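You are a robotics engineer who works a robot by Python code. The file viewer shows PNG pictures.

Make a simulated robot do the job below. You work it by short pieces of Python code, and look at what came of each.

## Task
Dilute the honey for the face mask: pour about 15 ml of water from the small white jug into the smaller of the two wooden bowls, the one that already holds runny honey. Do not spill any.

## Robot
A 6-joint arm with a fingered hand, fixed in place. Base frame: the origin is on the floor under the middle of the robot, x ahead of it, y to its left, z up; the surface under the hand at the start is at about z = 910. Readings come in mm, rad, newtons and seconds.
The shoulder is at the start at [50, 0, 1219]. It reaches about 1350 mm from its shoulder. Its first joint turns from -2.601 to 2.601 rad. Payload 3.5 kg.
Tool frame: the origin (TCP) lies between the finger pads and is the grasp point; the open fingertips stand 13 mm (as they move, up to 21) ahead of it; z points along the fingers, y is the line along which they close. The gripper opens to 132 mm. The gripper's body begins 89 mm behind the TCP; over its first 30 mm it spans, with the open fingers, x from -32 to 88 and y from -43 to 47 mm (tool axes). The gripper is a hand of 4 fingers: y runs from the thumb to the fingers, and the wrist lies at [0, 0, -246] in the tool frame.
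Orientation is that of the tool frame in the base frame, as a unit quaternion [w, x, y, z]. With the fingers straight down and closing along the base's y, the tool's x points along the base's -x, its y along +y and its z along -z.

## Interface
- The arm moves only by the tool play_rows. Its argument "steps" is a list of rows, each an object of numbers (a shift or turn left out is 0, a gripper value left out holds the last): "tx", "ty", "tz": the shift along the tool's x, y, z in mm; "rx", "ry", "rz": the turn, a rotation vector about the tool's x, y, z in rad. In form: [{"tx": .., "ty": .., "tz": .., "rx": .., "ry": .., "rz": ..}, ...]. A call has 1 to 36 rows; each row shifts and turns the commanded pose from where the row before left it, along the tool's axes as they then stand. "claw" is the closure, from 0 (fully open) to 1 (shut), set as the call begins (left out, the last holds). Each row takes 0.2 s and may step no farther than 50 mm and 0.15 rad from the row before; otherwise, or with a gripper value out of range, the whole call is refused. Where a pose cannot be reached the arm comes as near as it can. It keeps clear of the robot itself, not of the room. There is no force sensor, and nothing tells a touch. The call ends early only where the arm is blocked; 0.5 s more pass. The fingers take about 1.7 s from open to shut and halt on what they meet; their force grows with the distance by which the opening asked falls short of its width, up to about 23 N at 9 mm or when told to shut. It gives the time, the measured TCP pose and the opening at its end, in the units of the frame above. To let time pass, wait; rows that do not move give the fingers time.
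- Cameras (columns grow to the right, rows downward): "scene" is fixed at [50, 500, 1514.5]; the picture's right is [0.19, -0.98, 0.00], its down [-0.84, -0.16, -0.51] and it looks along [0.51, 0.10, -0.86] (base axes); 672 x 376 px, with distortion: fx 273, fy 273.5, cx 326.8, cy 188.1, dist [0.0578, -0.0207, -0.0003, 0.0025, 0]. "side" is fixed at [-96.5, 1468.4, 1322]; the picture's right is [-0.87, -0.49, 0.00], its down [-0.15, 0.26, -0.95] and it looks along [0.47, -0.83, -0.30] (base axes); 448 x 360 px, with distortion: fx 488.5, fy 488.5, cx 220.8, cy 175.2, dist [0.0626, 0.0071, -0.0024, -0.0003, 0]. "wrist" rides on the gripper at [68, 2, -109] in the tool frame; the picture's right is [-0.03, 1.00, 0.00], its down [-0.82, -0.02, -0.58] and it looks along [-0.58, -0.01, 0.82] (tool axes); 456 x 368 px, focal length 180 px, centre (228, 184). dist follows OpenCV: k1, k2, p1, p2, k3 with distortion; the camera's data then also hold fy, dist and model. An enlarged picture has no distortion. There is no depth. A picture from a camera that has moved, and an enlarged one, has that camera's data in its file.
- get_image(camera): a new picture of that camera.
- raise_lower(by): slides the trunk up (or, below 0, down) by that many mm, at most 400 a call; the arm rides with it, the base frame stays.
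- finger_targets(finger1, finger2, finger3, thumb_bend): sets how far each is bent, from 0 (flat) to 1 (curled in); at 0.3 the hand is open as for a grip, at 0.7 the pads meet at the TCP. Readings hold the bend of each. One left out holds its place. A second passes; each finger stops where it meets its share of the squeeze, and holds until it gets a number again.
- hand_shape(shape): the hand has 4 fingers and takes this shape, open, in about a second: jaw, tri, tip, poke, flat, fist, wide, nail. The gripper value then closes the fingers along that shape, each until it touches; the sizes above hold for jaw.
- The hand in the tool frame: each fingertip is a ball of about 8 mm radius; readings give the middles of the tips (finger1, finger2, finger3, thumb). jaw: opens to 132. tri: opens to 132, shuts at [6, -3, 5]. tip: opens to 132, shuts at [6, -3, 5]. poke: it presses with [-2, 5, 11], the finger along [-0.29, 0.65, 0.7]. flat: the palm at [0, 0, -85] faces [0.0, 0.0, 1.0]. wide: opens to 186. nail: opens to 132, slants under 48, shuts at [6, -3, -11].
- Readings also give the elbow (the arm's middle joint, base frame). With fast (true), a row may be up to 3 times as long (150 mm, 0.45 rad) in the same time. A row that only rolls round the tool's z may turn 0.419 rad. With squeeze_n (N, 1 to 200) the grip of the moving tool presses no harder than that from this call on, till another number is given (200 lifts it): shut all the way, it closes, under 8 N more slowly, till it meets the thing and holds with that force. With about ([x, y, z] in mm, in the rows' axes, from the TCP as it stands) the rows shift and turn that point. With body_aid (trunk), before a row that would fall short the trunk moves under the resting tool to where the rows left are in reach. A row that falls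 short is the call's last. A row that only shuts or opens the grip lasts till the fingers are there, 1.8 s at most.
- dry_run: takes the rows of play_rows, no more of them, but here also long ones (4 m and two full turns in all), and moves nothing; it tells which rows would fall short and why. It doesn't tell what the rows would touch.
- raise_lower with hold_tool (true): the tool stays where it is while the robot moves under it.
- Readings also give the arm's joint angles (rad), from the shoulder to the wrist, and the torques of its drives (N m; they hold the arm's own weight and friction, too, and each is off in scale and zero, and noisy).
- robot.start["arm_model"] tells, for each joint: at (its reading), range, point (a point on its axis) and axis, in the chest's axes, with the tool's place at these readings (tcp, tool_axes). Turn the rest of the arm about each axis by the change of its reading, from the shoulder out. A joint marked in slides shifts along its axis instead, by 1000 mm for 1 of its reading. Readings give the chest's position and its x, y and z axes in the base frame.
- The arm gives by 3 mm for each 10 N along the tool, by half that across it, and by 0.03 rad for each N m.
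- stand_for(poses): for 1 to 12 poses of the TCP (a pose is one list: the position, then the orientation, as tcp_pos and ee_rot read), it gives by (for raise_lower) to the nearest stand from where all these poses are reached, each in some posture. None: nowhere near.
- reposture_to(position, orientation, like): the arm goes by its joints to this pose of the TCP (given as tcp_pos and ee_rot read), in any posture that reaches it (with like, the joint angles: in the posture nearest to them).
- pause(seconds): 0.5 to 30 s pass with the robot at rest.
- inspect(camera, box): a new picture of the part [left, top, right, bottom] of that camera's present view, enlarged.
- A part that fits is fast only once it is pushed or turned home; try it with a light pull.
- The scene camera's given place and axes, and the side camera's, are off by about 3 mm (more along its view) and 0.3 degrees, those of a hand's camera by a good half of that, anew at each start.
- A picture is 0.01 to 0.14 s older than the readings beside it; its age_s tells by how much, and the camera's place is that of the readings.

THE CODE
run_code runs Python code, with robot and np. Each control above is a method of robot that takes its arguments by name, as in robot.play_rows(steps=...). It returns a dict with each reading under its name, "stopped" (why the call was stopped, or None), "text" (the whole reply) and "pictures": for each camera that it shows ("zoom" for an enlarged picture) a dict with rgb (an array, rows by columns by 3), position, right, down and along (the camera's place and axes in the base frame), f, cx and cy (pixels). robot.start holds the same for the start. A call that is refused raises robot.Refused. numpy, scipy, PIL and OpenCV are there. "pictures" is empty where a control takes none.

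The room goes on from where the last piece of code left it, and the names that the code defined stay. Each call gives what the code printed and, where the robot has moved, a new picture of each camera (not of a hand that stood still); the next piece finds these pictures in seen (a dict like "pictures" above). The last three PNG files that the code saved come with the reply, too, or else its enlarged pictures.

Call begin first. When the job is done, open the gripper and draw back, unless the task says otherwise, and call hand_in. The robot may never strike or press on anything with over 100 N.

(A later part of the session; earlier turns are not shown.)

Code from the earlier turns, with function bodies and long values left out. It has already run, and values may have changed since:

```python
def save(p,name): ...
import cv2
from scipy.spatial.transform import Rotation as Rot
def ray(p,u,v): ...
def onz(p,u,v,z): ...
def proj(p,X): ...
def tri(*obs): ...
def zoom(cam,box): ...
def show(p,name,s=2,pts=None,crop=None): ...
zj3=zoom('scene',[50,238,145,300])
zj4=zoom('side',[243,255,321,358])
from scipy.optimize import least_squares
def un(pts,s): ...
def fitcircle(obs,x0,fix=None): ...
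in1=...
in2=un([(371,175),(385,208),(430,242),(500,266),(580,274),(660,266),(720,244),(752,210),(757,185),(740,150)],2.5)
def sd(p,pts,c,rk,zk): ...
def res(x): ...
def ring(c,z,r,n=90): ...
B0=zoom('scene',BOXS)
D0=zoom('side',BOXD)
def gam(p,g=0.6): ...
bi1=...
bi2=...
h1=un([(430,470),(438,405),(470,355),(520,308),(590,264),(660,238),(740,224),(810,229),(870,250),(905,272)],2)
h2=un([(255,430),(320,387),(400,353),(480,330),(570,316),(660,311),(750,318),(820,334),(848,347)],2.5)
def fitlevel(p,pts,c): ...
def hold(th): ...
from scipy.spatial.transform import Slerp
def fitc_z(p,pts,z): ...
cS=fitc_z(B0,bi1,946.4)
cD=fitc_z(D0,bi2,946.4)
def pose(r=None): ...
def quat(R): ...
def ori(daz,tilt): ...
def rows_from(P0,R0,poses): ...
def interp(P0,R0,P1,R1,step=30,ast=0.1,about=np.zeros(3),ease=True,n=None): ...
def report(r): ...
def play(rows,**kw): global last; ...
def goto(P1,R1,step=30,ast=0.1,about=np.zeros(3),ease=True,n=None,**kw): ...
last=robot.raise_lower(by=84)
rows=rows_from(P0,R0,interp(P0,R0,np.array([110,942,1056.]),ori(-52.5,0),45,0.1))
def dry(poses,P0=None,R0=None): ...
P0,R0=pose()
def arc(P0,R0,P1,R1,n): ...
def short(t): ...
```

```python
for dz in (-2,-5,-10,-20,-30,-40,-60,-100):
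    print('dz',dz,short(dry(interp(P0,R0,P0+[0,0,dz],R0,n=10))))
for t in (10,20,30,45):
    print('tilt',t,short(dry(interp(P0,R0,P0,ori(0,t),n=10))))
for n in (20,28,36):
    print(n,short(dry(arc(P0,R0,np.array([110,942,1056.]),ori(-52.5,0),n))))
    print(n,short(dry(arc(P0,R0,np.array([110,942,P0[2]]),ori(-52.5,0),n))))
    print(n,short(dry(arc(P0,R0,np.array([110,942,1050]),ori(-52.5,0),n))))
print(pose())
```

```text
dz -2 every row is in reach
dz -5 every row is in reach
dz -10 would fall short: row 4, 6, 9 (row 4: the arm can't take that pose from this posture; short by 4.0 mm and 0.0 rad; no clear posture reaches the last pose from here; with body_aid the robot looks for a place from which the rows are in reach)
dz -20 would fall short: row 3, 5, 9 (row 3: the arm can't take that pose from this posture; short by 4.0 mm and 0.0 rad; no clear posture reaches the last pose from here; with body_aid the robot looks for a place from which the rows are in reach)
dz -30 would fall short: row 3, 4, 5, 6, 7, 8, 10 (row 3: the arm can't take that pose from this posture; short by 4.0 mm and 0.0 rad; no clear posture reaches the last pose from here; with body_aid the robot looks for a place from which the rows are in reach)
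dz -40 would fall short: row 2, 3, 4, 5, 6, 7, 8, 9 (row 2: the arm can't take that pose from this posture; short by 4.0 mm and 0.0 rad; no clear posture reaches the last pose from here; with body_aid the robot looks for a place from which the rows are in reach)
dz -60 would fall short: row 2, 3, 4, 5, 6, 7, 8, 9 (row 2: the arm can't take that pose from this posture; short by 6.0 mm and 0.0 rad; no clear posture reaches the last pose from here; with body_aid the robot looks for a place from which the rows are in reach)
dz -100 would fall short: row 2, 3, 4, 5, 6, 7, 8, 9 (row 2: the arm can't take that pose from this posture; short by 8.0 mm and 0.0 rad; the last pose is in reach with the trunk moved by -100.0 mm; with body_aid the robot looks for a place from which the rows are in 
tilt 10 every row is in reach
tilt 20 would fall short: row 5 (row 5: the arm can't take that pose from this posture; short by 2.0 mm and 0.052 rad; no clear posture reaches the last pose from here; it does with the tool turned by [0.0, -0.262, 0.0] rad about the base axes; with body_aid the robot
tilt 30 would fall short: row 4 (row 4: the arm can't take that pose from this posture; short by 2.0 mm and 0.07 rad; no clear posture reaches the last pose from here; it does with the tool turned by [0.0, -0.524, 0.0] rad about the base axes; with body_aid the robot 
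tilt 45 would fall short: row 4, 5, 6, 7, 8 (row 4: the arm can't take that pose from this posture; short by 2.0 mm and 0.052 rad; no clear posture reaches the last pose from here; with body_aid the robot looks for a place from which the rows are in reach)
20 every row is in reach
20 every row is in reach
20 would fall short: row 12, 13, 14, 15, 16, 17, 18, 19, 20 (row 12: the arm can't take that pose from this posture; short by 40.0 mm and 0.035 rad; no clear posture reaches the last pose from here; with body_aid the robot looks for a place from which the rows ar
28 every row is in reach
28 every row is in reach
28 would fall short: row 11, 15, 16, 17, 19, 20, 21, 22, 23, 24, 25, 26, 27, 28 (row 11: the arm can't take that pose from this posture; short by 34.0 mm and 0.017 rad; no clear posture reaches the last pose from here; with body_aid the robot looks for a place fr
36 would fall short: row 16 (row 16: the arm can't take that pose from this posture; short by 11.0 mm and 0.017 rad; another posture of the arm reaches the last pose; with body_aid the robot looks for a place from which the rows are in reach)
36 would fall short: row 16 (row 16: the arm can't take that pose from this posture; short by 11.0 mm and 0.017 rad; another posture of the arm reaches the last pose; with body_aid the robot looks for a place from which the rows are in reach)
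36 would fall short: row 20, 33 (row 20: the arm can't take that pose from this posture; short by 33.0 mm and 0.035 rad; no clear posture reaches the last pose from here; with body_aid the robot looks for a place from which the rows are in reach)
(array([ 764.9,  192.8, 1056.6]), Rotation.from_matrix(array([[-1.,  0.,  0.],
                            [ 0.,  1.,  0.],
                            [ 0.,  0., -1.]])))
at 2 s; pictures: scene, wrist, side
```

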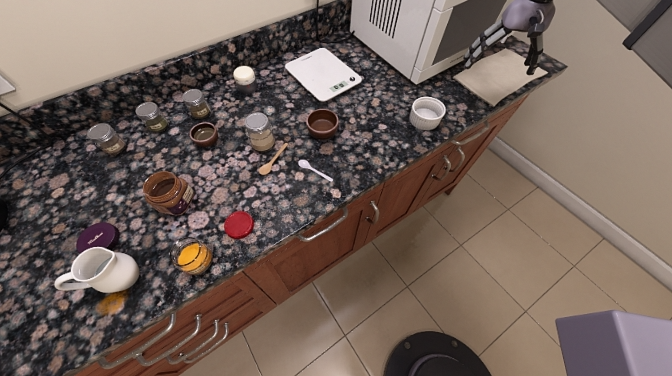

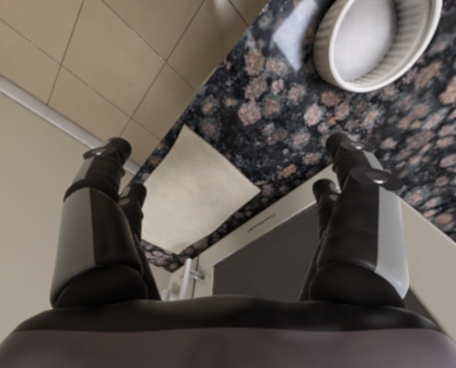

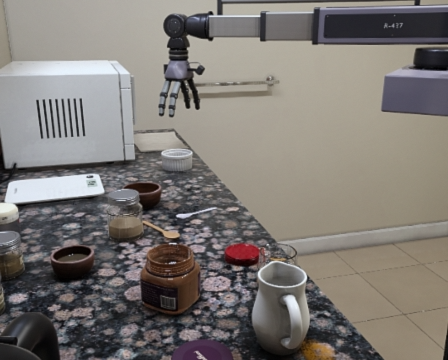

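```python
P0,R0=pose()
Pm=np.array([50+850*np.cos(np.radians(50)),850*np.sin(np.radians(50)),P0[2]])
ps=arc(P0,R0,Pm,ori(-25,0),24); t=dry(ps); print(short(t))
if t.startswith('every'):
    report(play(rows_from(P0,R0,ps)))
    P0,R0=pose()
    ps=arc(P0,R0,np.array([110,942,P0[2]]),ori(-52.5,0),24); t=dry(ps); print(short(t))
    if t.startswith('every'): report(play(rows_from(P0,R0,ps)))
print(last['text'])
```

```text
every row is in reach
t 6.7 pos [595.3, 650.0, 1055.5] q [0.0, 0.213, 0.977, -0.001] w 132.0 stop None j [-0.873, 0.0, 0.18, 0.188, -0.002, -1.571, -0.267] chest 1302.2
every row is in reach
t 12.0 pos [113.5, 945.9, 1055.4] q [0.0, 0.448, 0.894, 0.003] w 132.0 stop None j [-1.504, 0.0, 0.23, 0.237, -0.003, -1.567, 0.86] chest 1302.2
clock: 12.0
tcp_pos: [113.5, 945.9, 1055.4]
ee_rot: [0.0, 0.448, 0.894, 0.003]
gripper_width: 132.0
shape: jaw
bend: [0.3, 0.3, 0.3, 0.3]
fingertips: [[18.2, 74.0, 5.2], [-17.5, 74.7, 5.1], [-17.5, -73.4, 4.6], [17.9, -75.0, 4.2]]
joint angles: [-1.504, 0.0, 0.23, 0.237, -0.003, -1.567, 0.86]
joint torques: [0.57, -0.04, -0.34, -0.23, 0.06, 0.01, -0.03]
elbow: [106.0, 847.2, 1301.5]
joints allow a turn about the tool's z of: [2.094, -3.84]
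trunk travel left (down, up): [-968.0, 2.0]
chest position: [0.4, -0.8, 1302.2]
chest axes: [[1.0, 0.0, -0.0001], [0.0, 1.0, 0.0], [0.0001, 0.0, 1.0]]
at 12 s; pictures: scene, wrist, side
```

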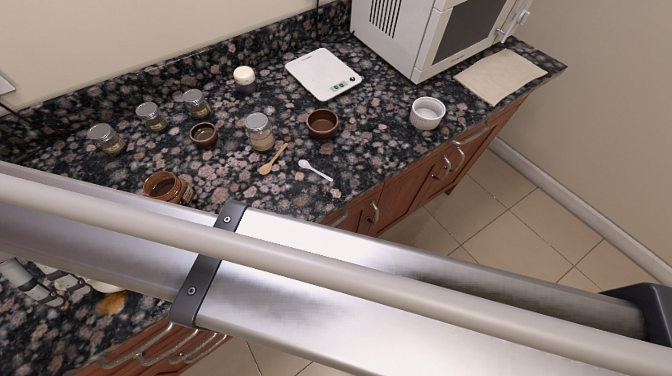

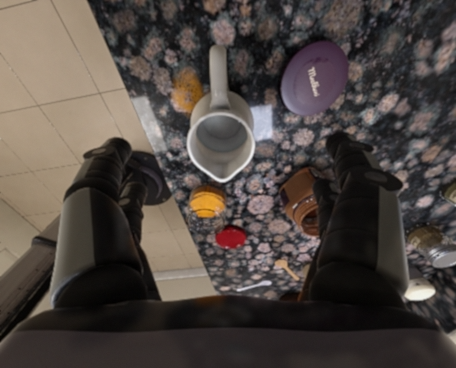

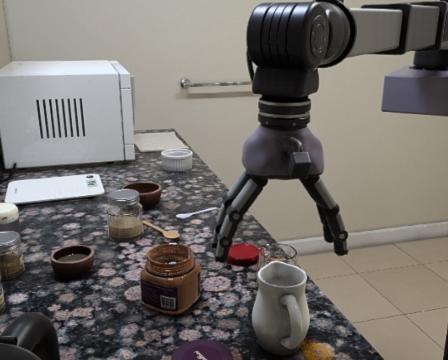

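```python
W1=zoom('wrist',[165,70,280,190])
print({k:v for k,v in W1.items() if k!='rgb'})
JC=np.array([109.7,942.5]); dj=np.array([np.cos(np.radians(-52.5)),np.sin(np.radians(-52.5)),0])
show(W1,'a.png',2.5,[ring(JC,1015,28.3),np.array([[*JC,1015]])+np.outer([35.3,38.5],dj),ring(JC,954,34)])
Z=zoom('side',[195,120,375,360]); 
P,R=pose()
show(Z,'b.png',2.5,[P+R.apply(np.array(last['fingertips']))])
```

```text
{'position': array([  73.1, 1001.7, 1165.2]), 'right': array([0.814 , 0.5808, 0.005 ]), 'down': array([ 0.4719, -0.6662,  0.5774]), 'along': array([ 0.3387, -0.4676, -0.8165]), 'f': 551.0, 'cx': 244.9, 'cy': 349.6, 'age_s': 0.017}
at 12 s; pictures: a.png, b.png
```

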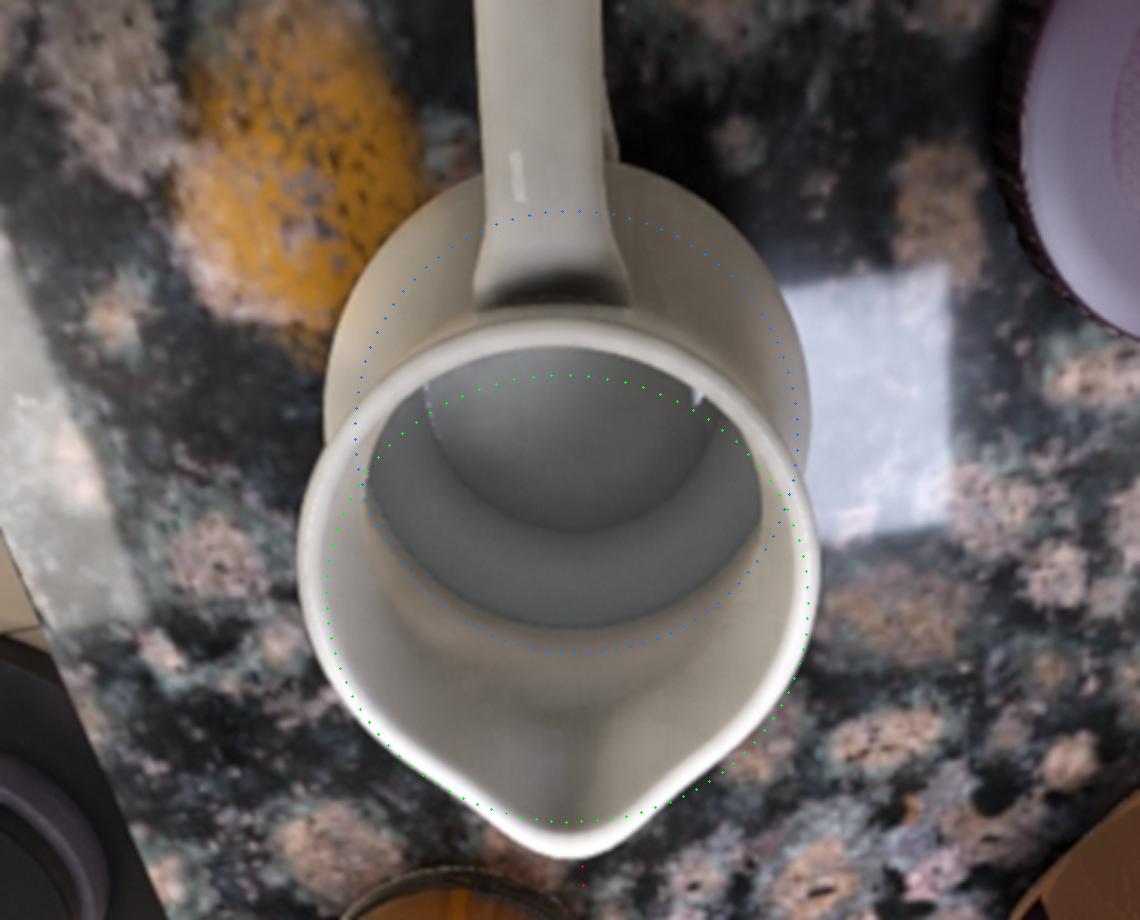

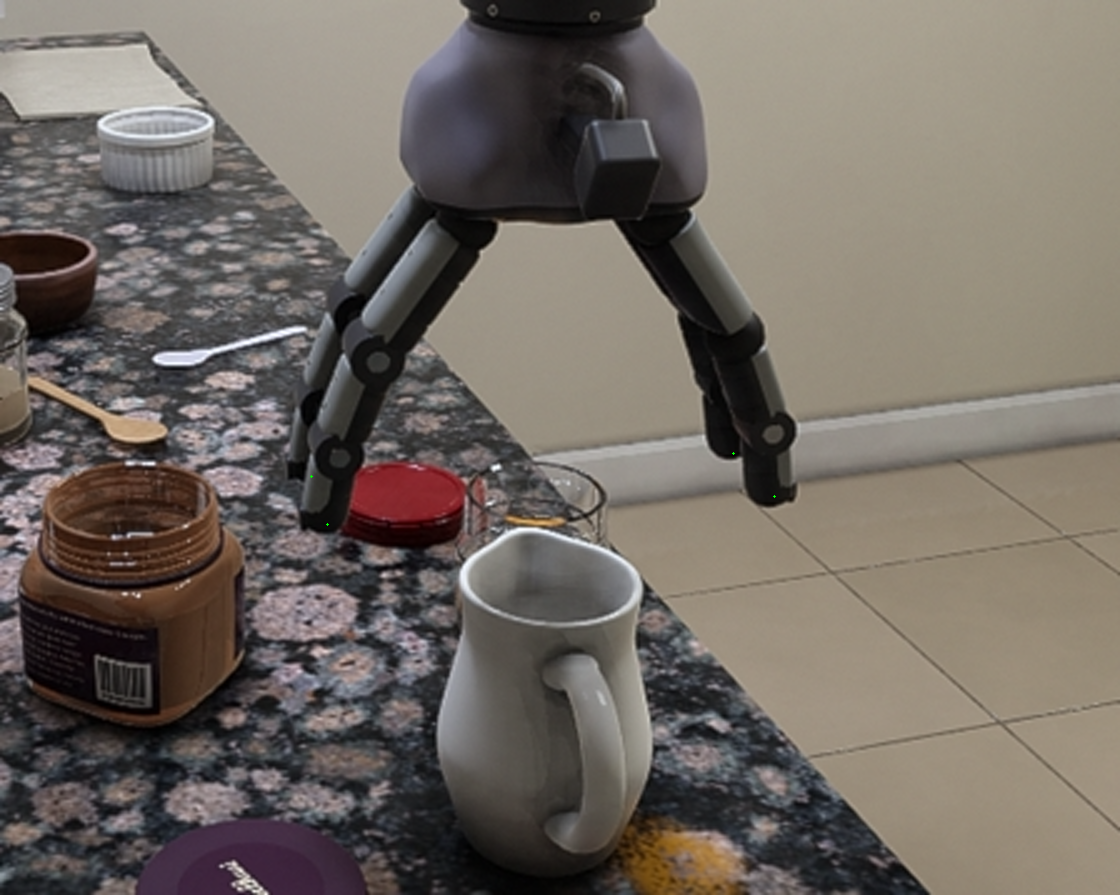

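```python
wi=un([(322,580),(330,510),(360,445),(410,392),(480,357),(560,345),(640,357),(710,395),(765,455),(793,520),(798,580),(785,640),(340,655)],2.5)
for z in (1011,1013,1015): print(z,fitc_z(W1,wi,z), onz(W1,*un((568,833),2.5),z).round(1), onz(W1,*un((568,858),2.5),z).round(1), onz(W1,*un((552,305),2.5),z-12).round(1))
print(fitcircle([(zj3,in1),(zj4,in2),(W1,wi)],[120,945,1012,30]))
def wristc(P,R): return P+R.apply([0,0,-246.4])
def level_goto(xy,R1,**kw):
    # TCP to xy with orientation R1, wrist centre kept at its height
    P0,R0=pose(); W0=wristc(P0,R0); P1=np.array([xy[0],xy[1],0.]); P1[2]=W0[2]+R1.apply([0,0,246.4])[2]
    return goto(P1,R1,about=np.array([0,0,-246.4]),**kw)
level_goto([108.3,943.6],ori(-52.5,0),n=5,claw=0.2)
last=robot.raise_lower(by=-50);report(last);print(last['fingertips'])
```

```text
1011 (array([107.79, 943.68,  28.36]), np.float64(0.15)) [ 128.2  915.5 1011. ] [ 130.5  912.1 1011. ] [ 90.  967.4 999. ]
1013 (array([107.34, 944.44,  28.  ]), np.float64(0.15)) [ 127.4  916.6 1013. ] [ 129.7  913.3 1013. ] [  89.8  967.8 1001. ]
1015 (array([106.89, 945.19,  27.63]), np.float64(0.15)) [ 126.7  917.7 1015. ] [ 129.   914.4 1015. ] [  89.6  968.2 1003. ]
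(array([ 108.76,  943.6 , 1015.02,   28.14]), np.float64(0.99))
t 13.4 pos [109.3, 942.8, 1056.5] q [0.001, 0.439, 0.898, -0.001] w 99.5 stop None j [-1.51, 0.0, 0.23, 0.236, 0.0, -1.573, 0.846] chest 1302.2
t 14.6 pos [108.4, 943.0, 1007.6] q [0.001, 0.439, 0.898, -0.001] w 104.1 stop None j [-1.51, 0.0, 0.229, 0.236, -0.002, -1.574, 0.848] chest 1253.6
[[17.5, 60.4, 5.7], [-18.2, 59.8, 4.5], [-18.3, -59.9, 5.4], [18.5, -60.6, 6.2]]
at 15 s; pictures: scene, wrist, side
```

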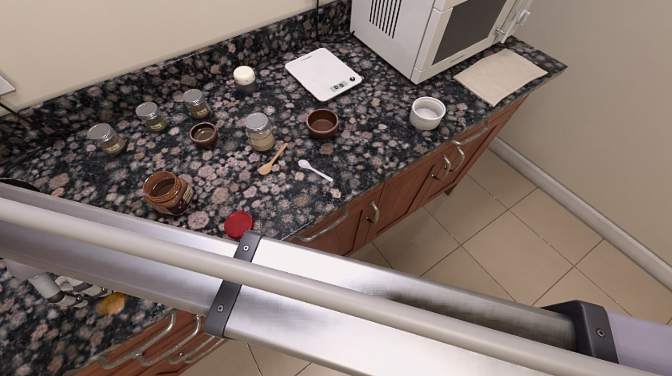

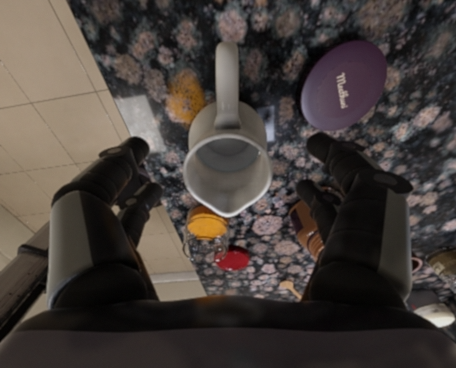

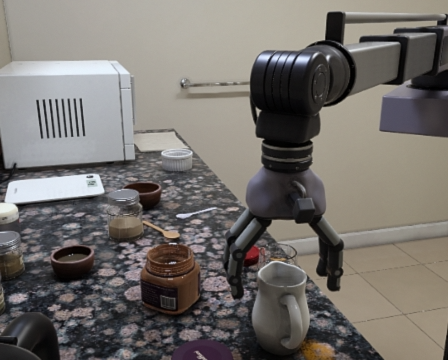

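```python
W2=zoom('wrist',[170,110,290,225])
last=robot.raise_lower(by=-44);report(last);print(last['fingertips'])
W3=zoom('wrist',[150,150,310,300])
JC=np.array([108.0,943.6])
show(W2,'a.png',2,[ring(JC,1013,28.2)])
show(W3,'b.png',2,[ring(JC,1013,28.2)])
Z=zoom('side',[205,210,365,360]); 
P,R=pose()
show(Z,'c.png',2,[P+R.apply(np.array(last['fingertips']))])
```

```text
t 15.7 pos [108.5, 942.9, 962.9] q [0.001, 0.439, 0.898, -0.001] w 104.1 stop None j [-1.51, 0.0, 0.229, 0.236, -0.002, -1.574, 0.848] chest 1208.2
[[17.5, 60.4, 5.7], [-18.2, 59.8, 4.5], [-18.3, -59.9, 5.4], [18.5, -60.6, 6.2]]
at 16 s; pictures: scene, wrist, side, a.png, b.png, c.png
```

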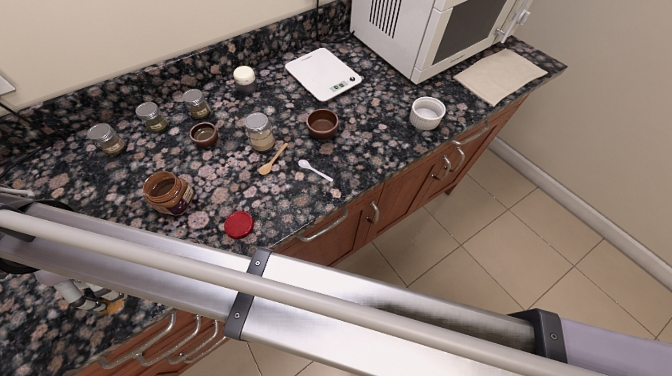

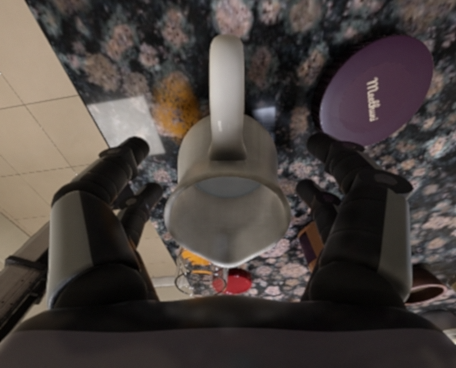

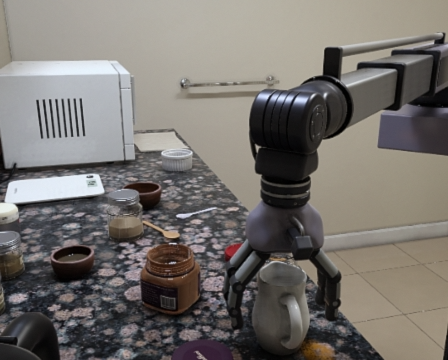

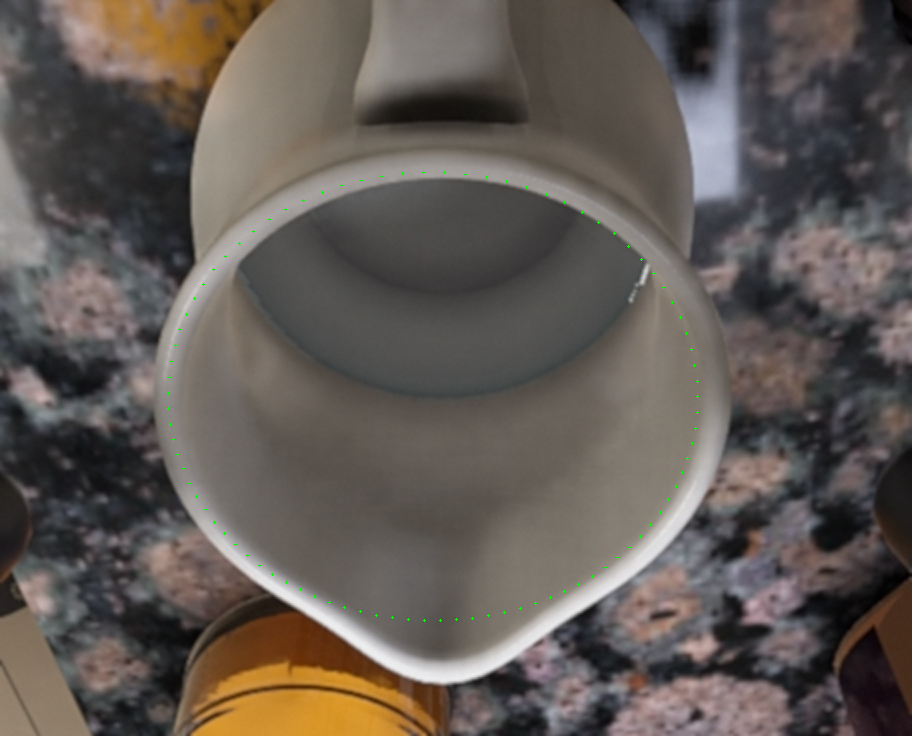

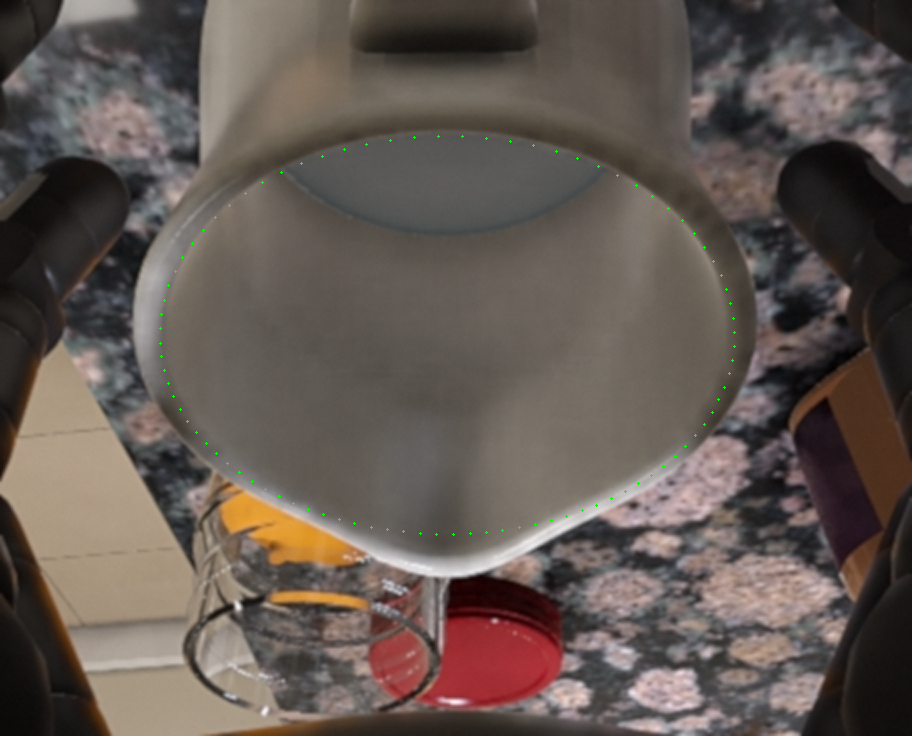

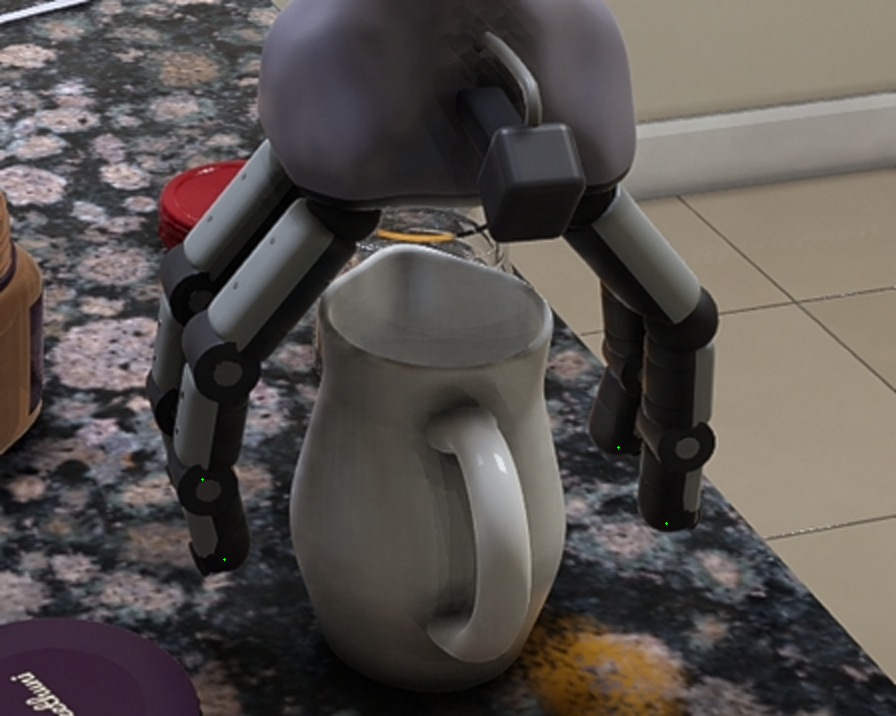

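```python
last=robot.raise_lower(by=-6);report(last)
Z0=[dict(tx=0)]
play(Z0*8,claw=1,squeeze_n=6);report(last);print(last['fingertips'])
play(Z0*5,claw=1,squeeze_n=200);report(last);print(last['fingertips'],last['bend'],last['joint torques'])
GRASP=pose(); chest_grasp=last['chest position'][2]
WBOX=[150,150,310,300]
W4=zoom('wrist',WBOX)
show(W4,'b.png',2,[ring(JC,1013,28.2)])
Z4=zoom('side',[205,210,365,360]); 
P,R=pose()
show(Z4,'c.png',2,[P+R.apply(np.array(last['fingertips']))])
```

```text
t 16.3 pos [107.3, 943.1, 954.8] q [0.001, 0.439, 0.898, -0.001] w 104.1 stop None j [-1.51, 0.0, 0.229, 0.236, 0.0, -1.573, 0.846] chest 1202.3
t 19.9 pos [107.5, 943.1, 955.3] q [0.001, 0.439, 0.898, -0.001] w 61.1 stop None j [-1.51, 0.0, 0.23, 0.236, 0.0, -1.574, 0.846] chest 1202.7
[[18.0, 37.2, 5.5], [-17.8, 38.0, 5.1], [-18.5, -38.9, 4.3], [18.7, -38.9, 5.6]]
t 21.0 pos [107.6, 943.0, 955.3] q [0.002, 0.439, 0.898, -0.001] w 58.6 stop None j [-1.51, 0.0, 0.229, 0.236, -0.002, -1.573, 0.846] chest 1202.7
[[18.0, 36.0, 5.0], [-18.0, 36.4, 4.9], [-18.2, -38.0, 5.0], [18.9, -36.7, 5.0]] [0.53, 0.53, 0.52, 0.51] [-1.03, -0.04, -0.24, -0.17, 0.24, -0.05, 0.02]
at 21 s; pictures: scene, wrist, side, b.png, c.png
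```

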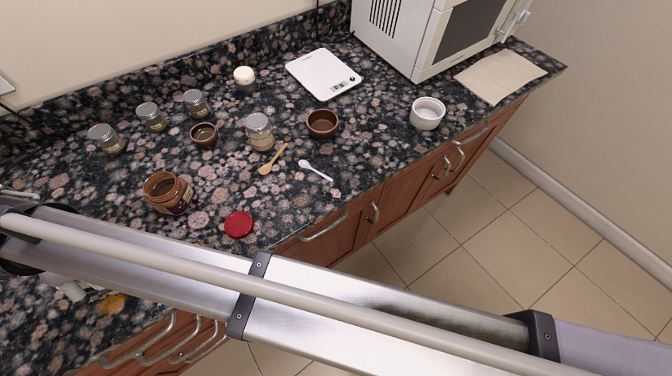

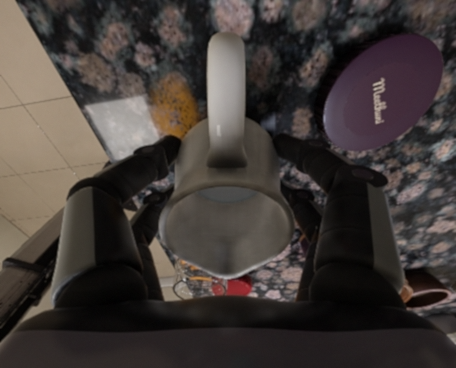

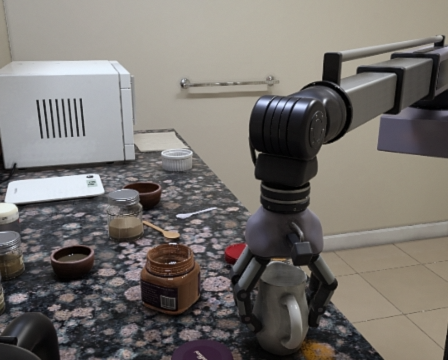

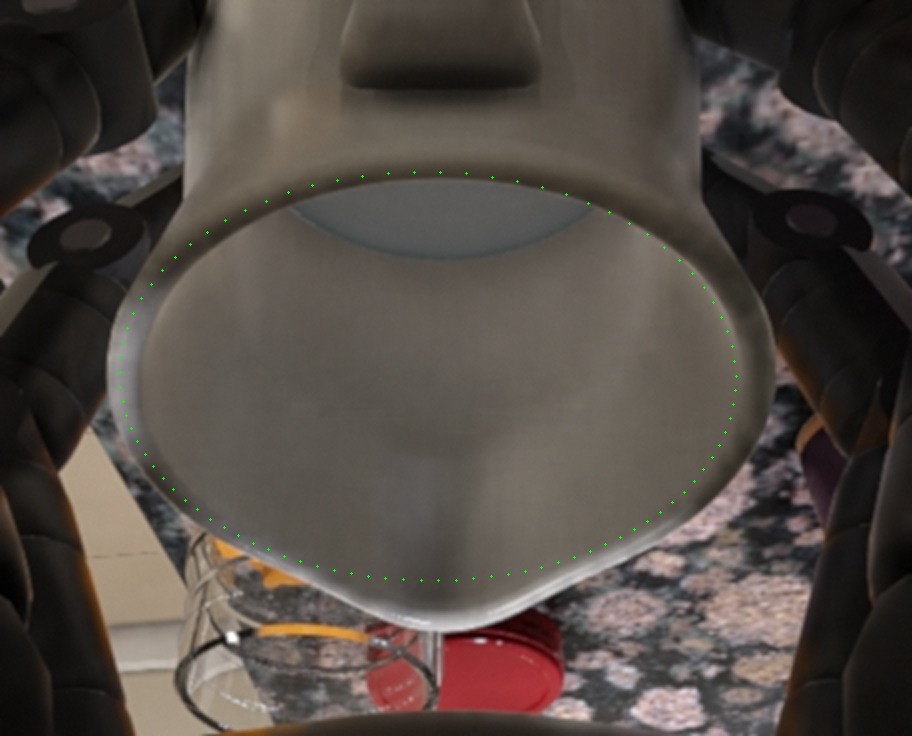

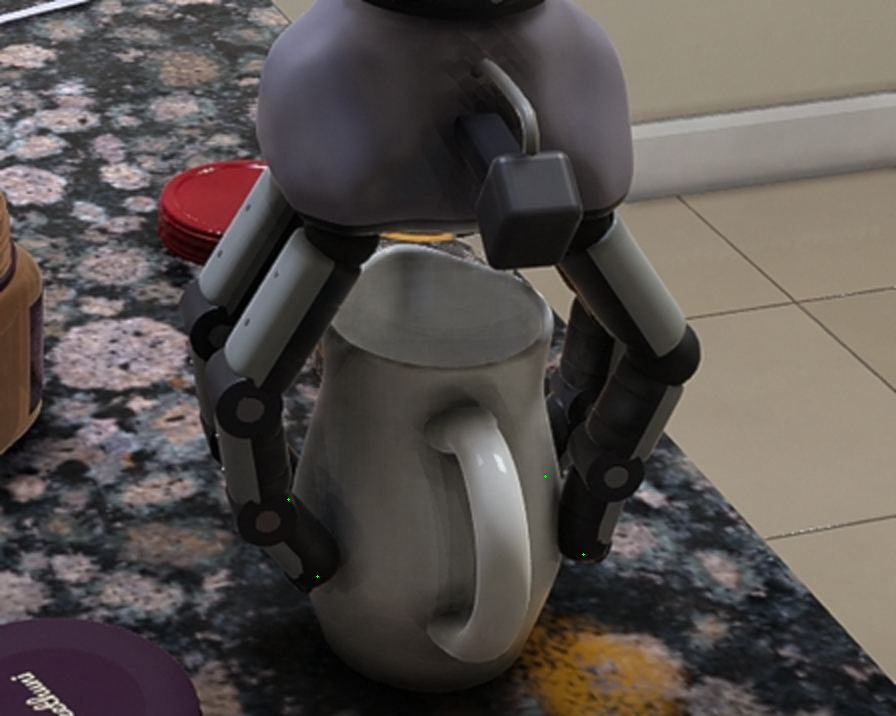

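```python
last=robot.raise_lower(by=15);report(last)
last=robot.raise_lower(by=83);report(last);print(last['fingertips'],last['joint torques'])
W5=zoom('wrist',WBOX)
show(W5,'b.png',2)
Z5=zoom('side',[205,140,365,300]); 
P,R=pose()
show(Z5,'c.png',2,[P+R.apply(np.array(last['fingertips']))])
```

```text
t 21.8 pos [107.6, 944.5, 971.7] q [0.002, 0.439, 0.898, -0.002] w 55.2 stop None j [-1.51, 0.0, 0.23, 0.236, -0.002, -1.574, 0.848] chest 1217.6
t 23.4 pos [108.1, 944.3, 1054.0] q [0.002, 0.439, 0.898, -0.002] w 55.2 stop None j [-1.51, 0.0, 0.23, 0.236, 0.0, -1.574, 0.848] chest 1300.6
[[17.8, 33.2, 4.8], [-17.1, 33.8, 5.0], [-18.5, -37.3, 5.9], [19.1, -35.8, 4.4]] [0.1, -0.03, -0.36, -0.1, 0.03, -0.04, 0.0]
at 23 s; pictures: scene, wrist, side, b.png, c.png
```

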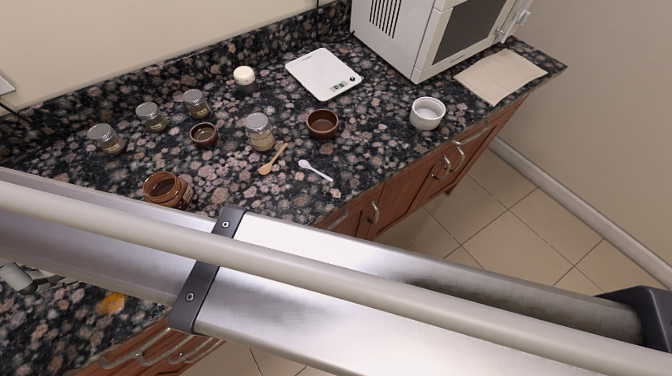

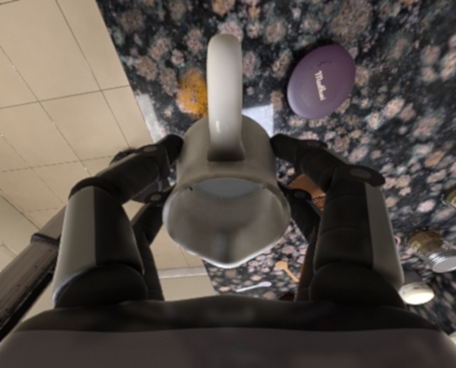

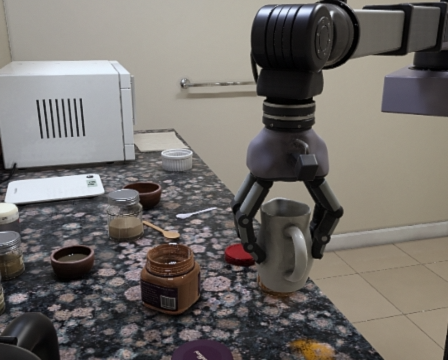

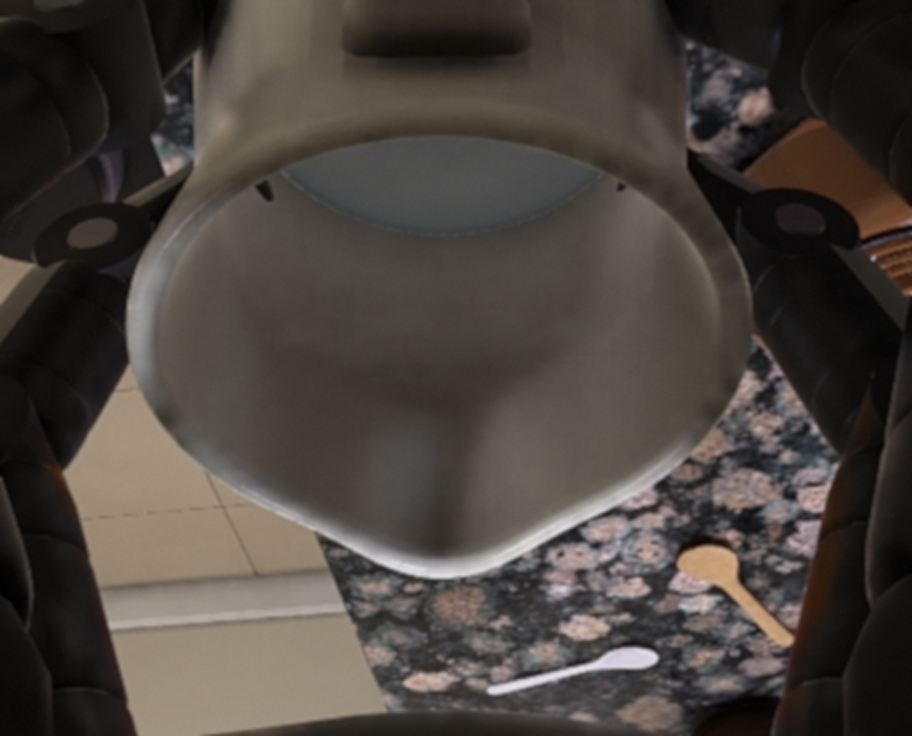

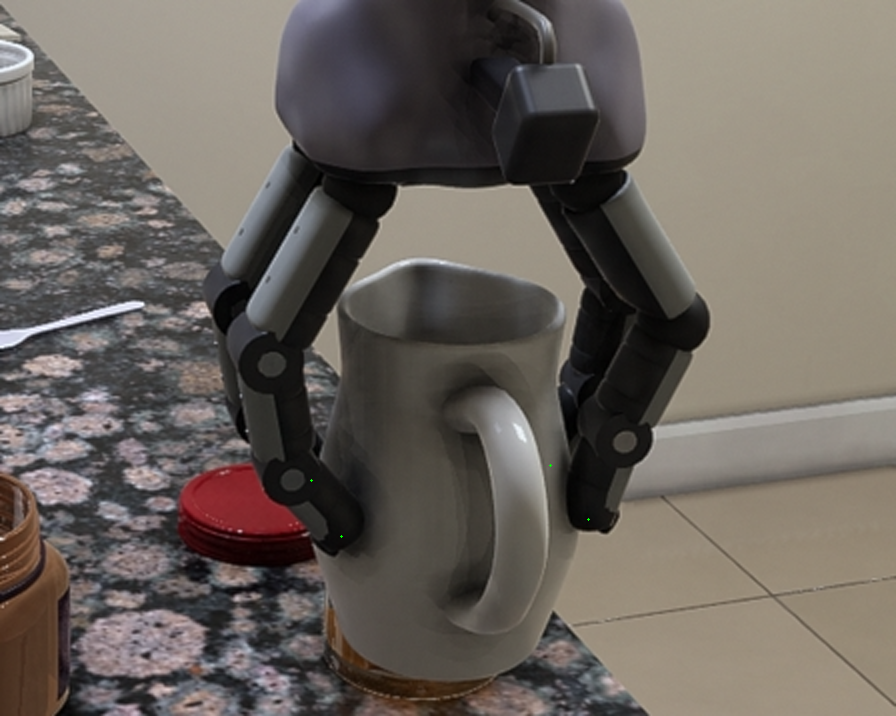

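```python
def flowdiff(a,b,box):
    A=cv2.cvtColor(a['rgb'],cv2.COLOR_RGB2GRAY).astype(np.float32);B=cv2.cvtColor(b['rgb'],cv2.COLOR_RGB2GRAY).astype(np.float32)
    l,t,r,bo=box; m=25
    T=A[t:bo,l:r]; S_=B[max(t-m,0):bo+m,l-m:r+m]
    c=cv2.matchTemplate(S_,T,cv2.TM_CCOEFF_NORMED); _,mx,_,loc=cv2.minMaxLoc(c)
    return loc[0]-m,loc[1]+max(t-m,0)-t,round(mx,3)
RB=[130,40,310,130]
last=robot.raise_lower(by=-82);report(last);print(last['fingertips'])
W6=zoom('wrist',WBOX);print(flowdiff(W5,W6,RB))
last=robot.pause(seconds=10);report(last);print(last['fingertips'])
W7=zoom('wrist',WBOX);print(flowdiff(W6,W7,RB))
show(W7,'b.png',2)
Z7=zoom('side',[205,200,365,360]); 
P,R=pose()
show(Z7,'c.png',2,[P+R.apply(np.array(last['fingertips']))])
```

```text
t 24.9 pos [108.1, 943.3, 974.6] q [0.002, 0.439, 0.898, -0.002] w 55.2 stop None j [-1.51, 0.0, 0.23, 0.237, -0.002, -1.574, 0.848] chest 1221.5
[[17.8, 33.2, 4.8], [-17.1, 33.8, 5.0], [-18.5, -37.3, 5.9], [18.8, -36.2, 4.9]]
(0, 0, 0.746)
t 34.9 pos [108.1, 943.4, 974.4] q [0.002, 0.439, 0.898, -0.002] w 55.2 stop None j [-1.51, 0.0, 0.23, 0.237, -0.002, -1.574, 0.848] chest 1221.4
[[17.8, 33.2, 4.8], [-17.1, 33.8, 5.0], [-17.8, -36.5, 5.6], [18.8, -36.2, 4.9]]
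(0, 0, 0.992)
at 35 s; pictures: scene, wrist, side, b.png, c.png
```

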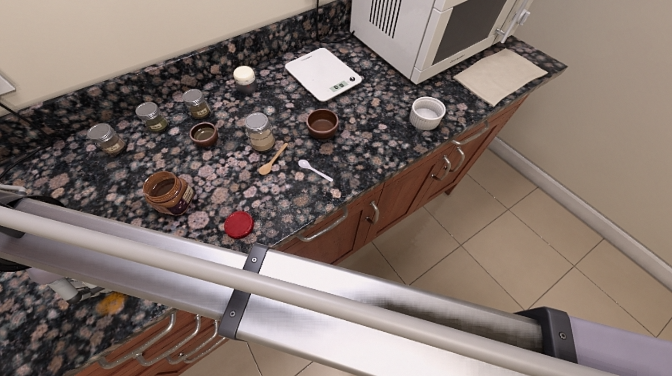

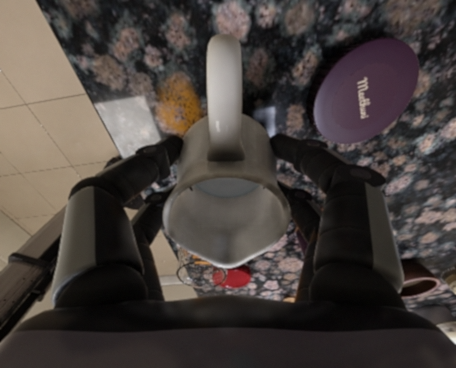

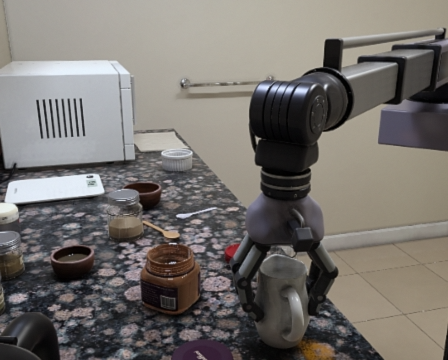

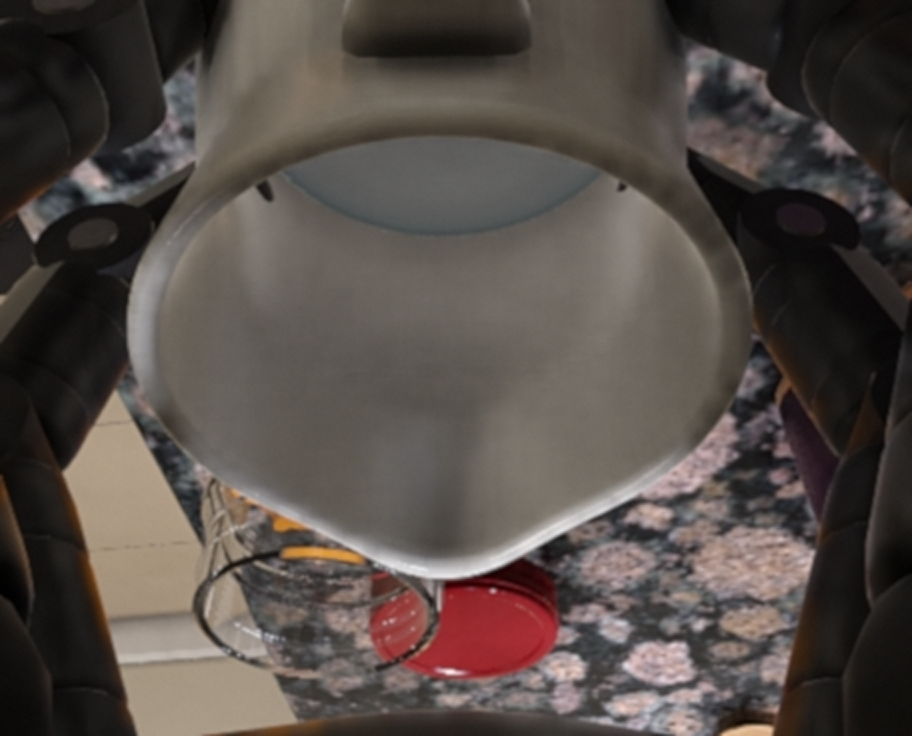

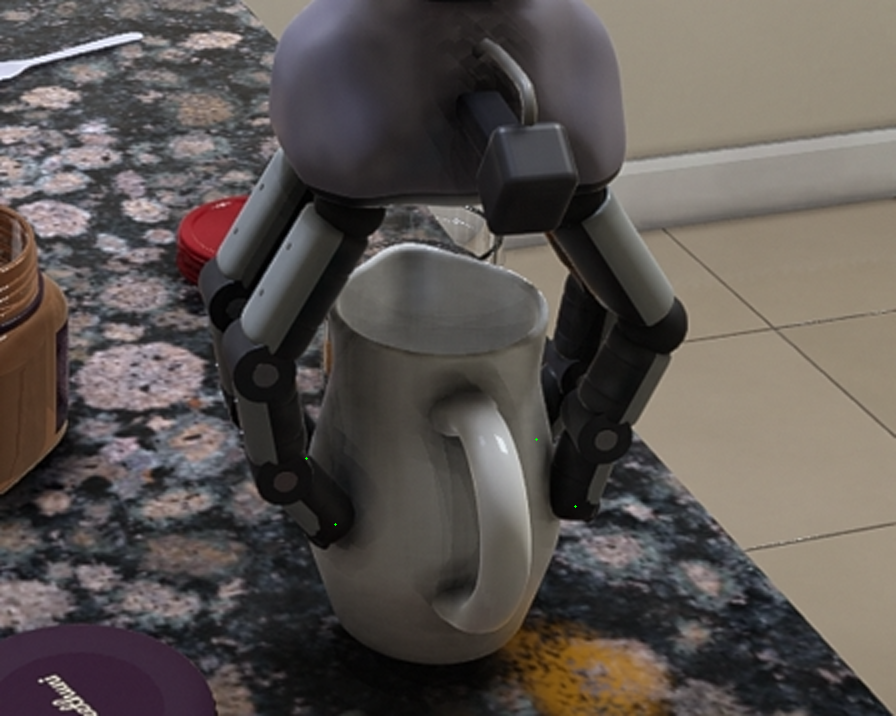

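```python
for b in (8,-8,10,-10):
    last=robot.raise_lower(by=b)
report(last);print(last['fingertips'])
W8=zoom('wrist',WBOX);print(flowdiff(W7,W8,RB))
Z8=zoom('side',[243,235,321,355]); 
W8b=zoom('wrist',[90,20,370,300])
show(Z8,'c.png',2.5);show(W8b,'b.png',2.5)
print(Z8['f'],W8b['f'])
```

```text
t 38.4 pos [108.4, 943.6, 974.1] q [0.002, 0.439, 0.898, -0.002] w 55.3 stop None j [-1.51, 0.0, 0.23, 0.237, -0.002, -1.574, 0.848] chest 1221.1
[[17.8, 33.2, 4.8], [-18.0, 35.2, 5.2], [-17.8, -36.5, 5.6], [18.8, -36.2, 4.9]]
(0, 0, 0.994)
1470.8 236.1
at 38 s; pictures: scene, wrist, side, c.png, b.png
```

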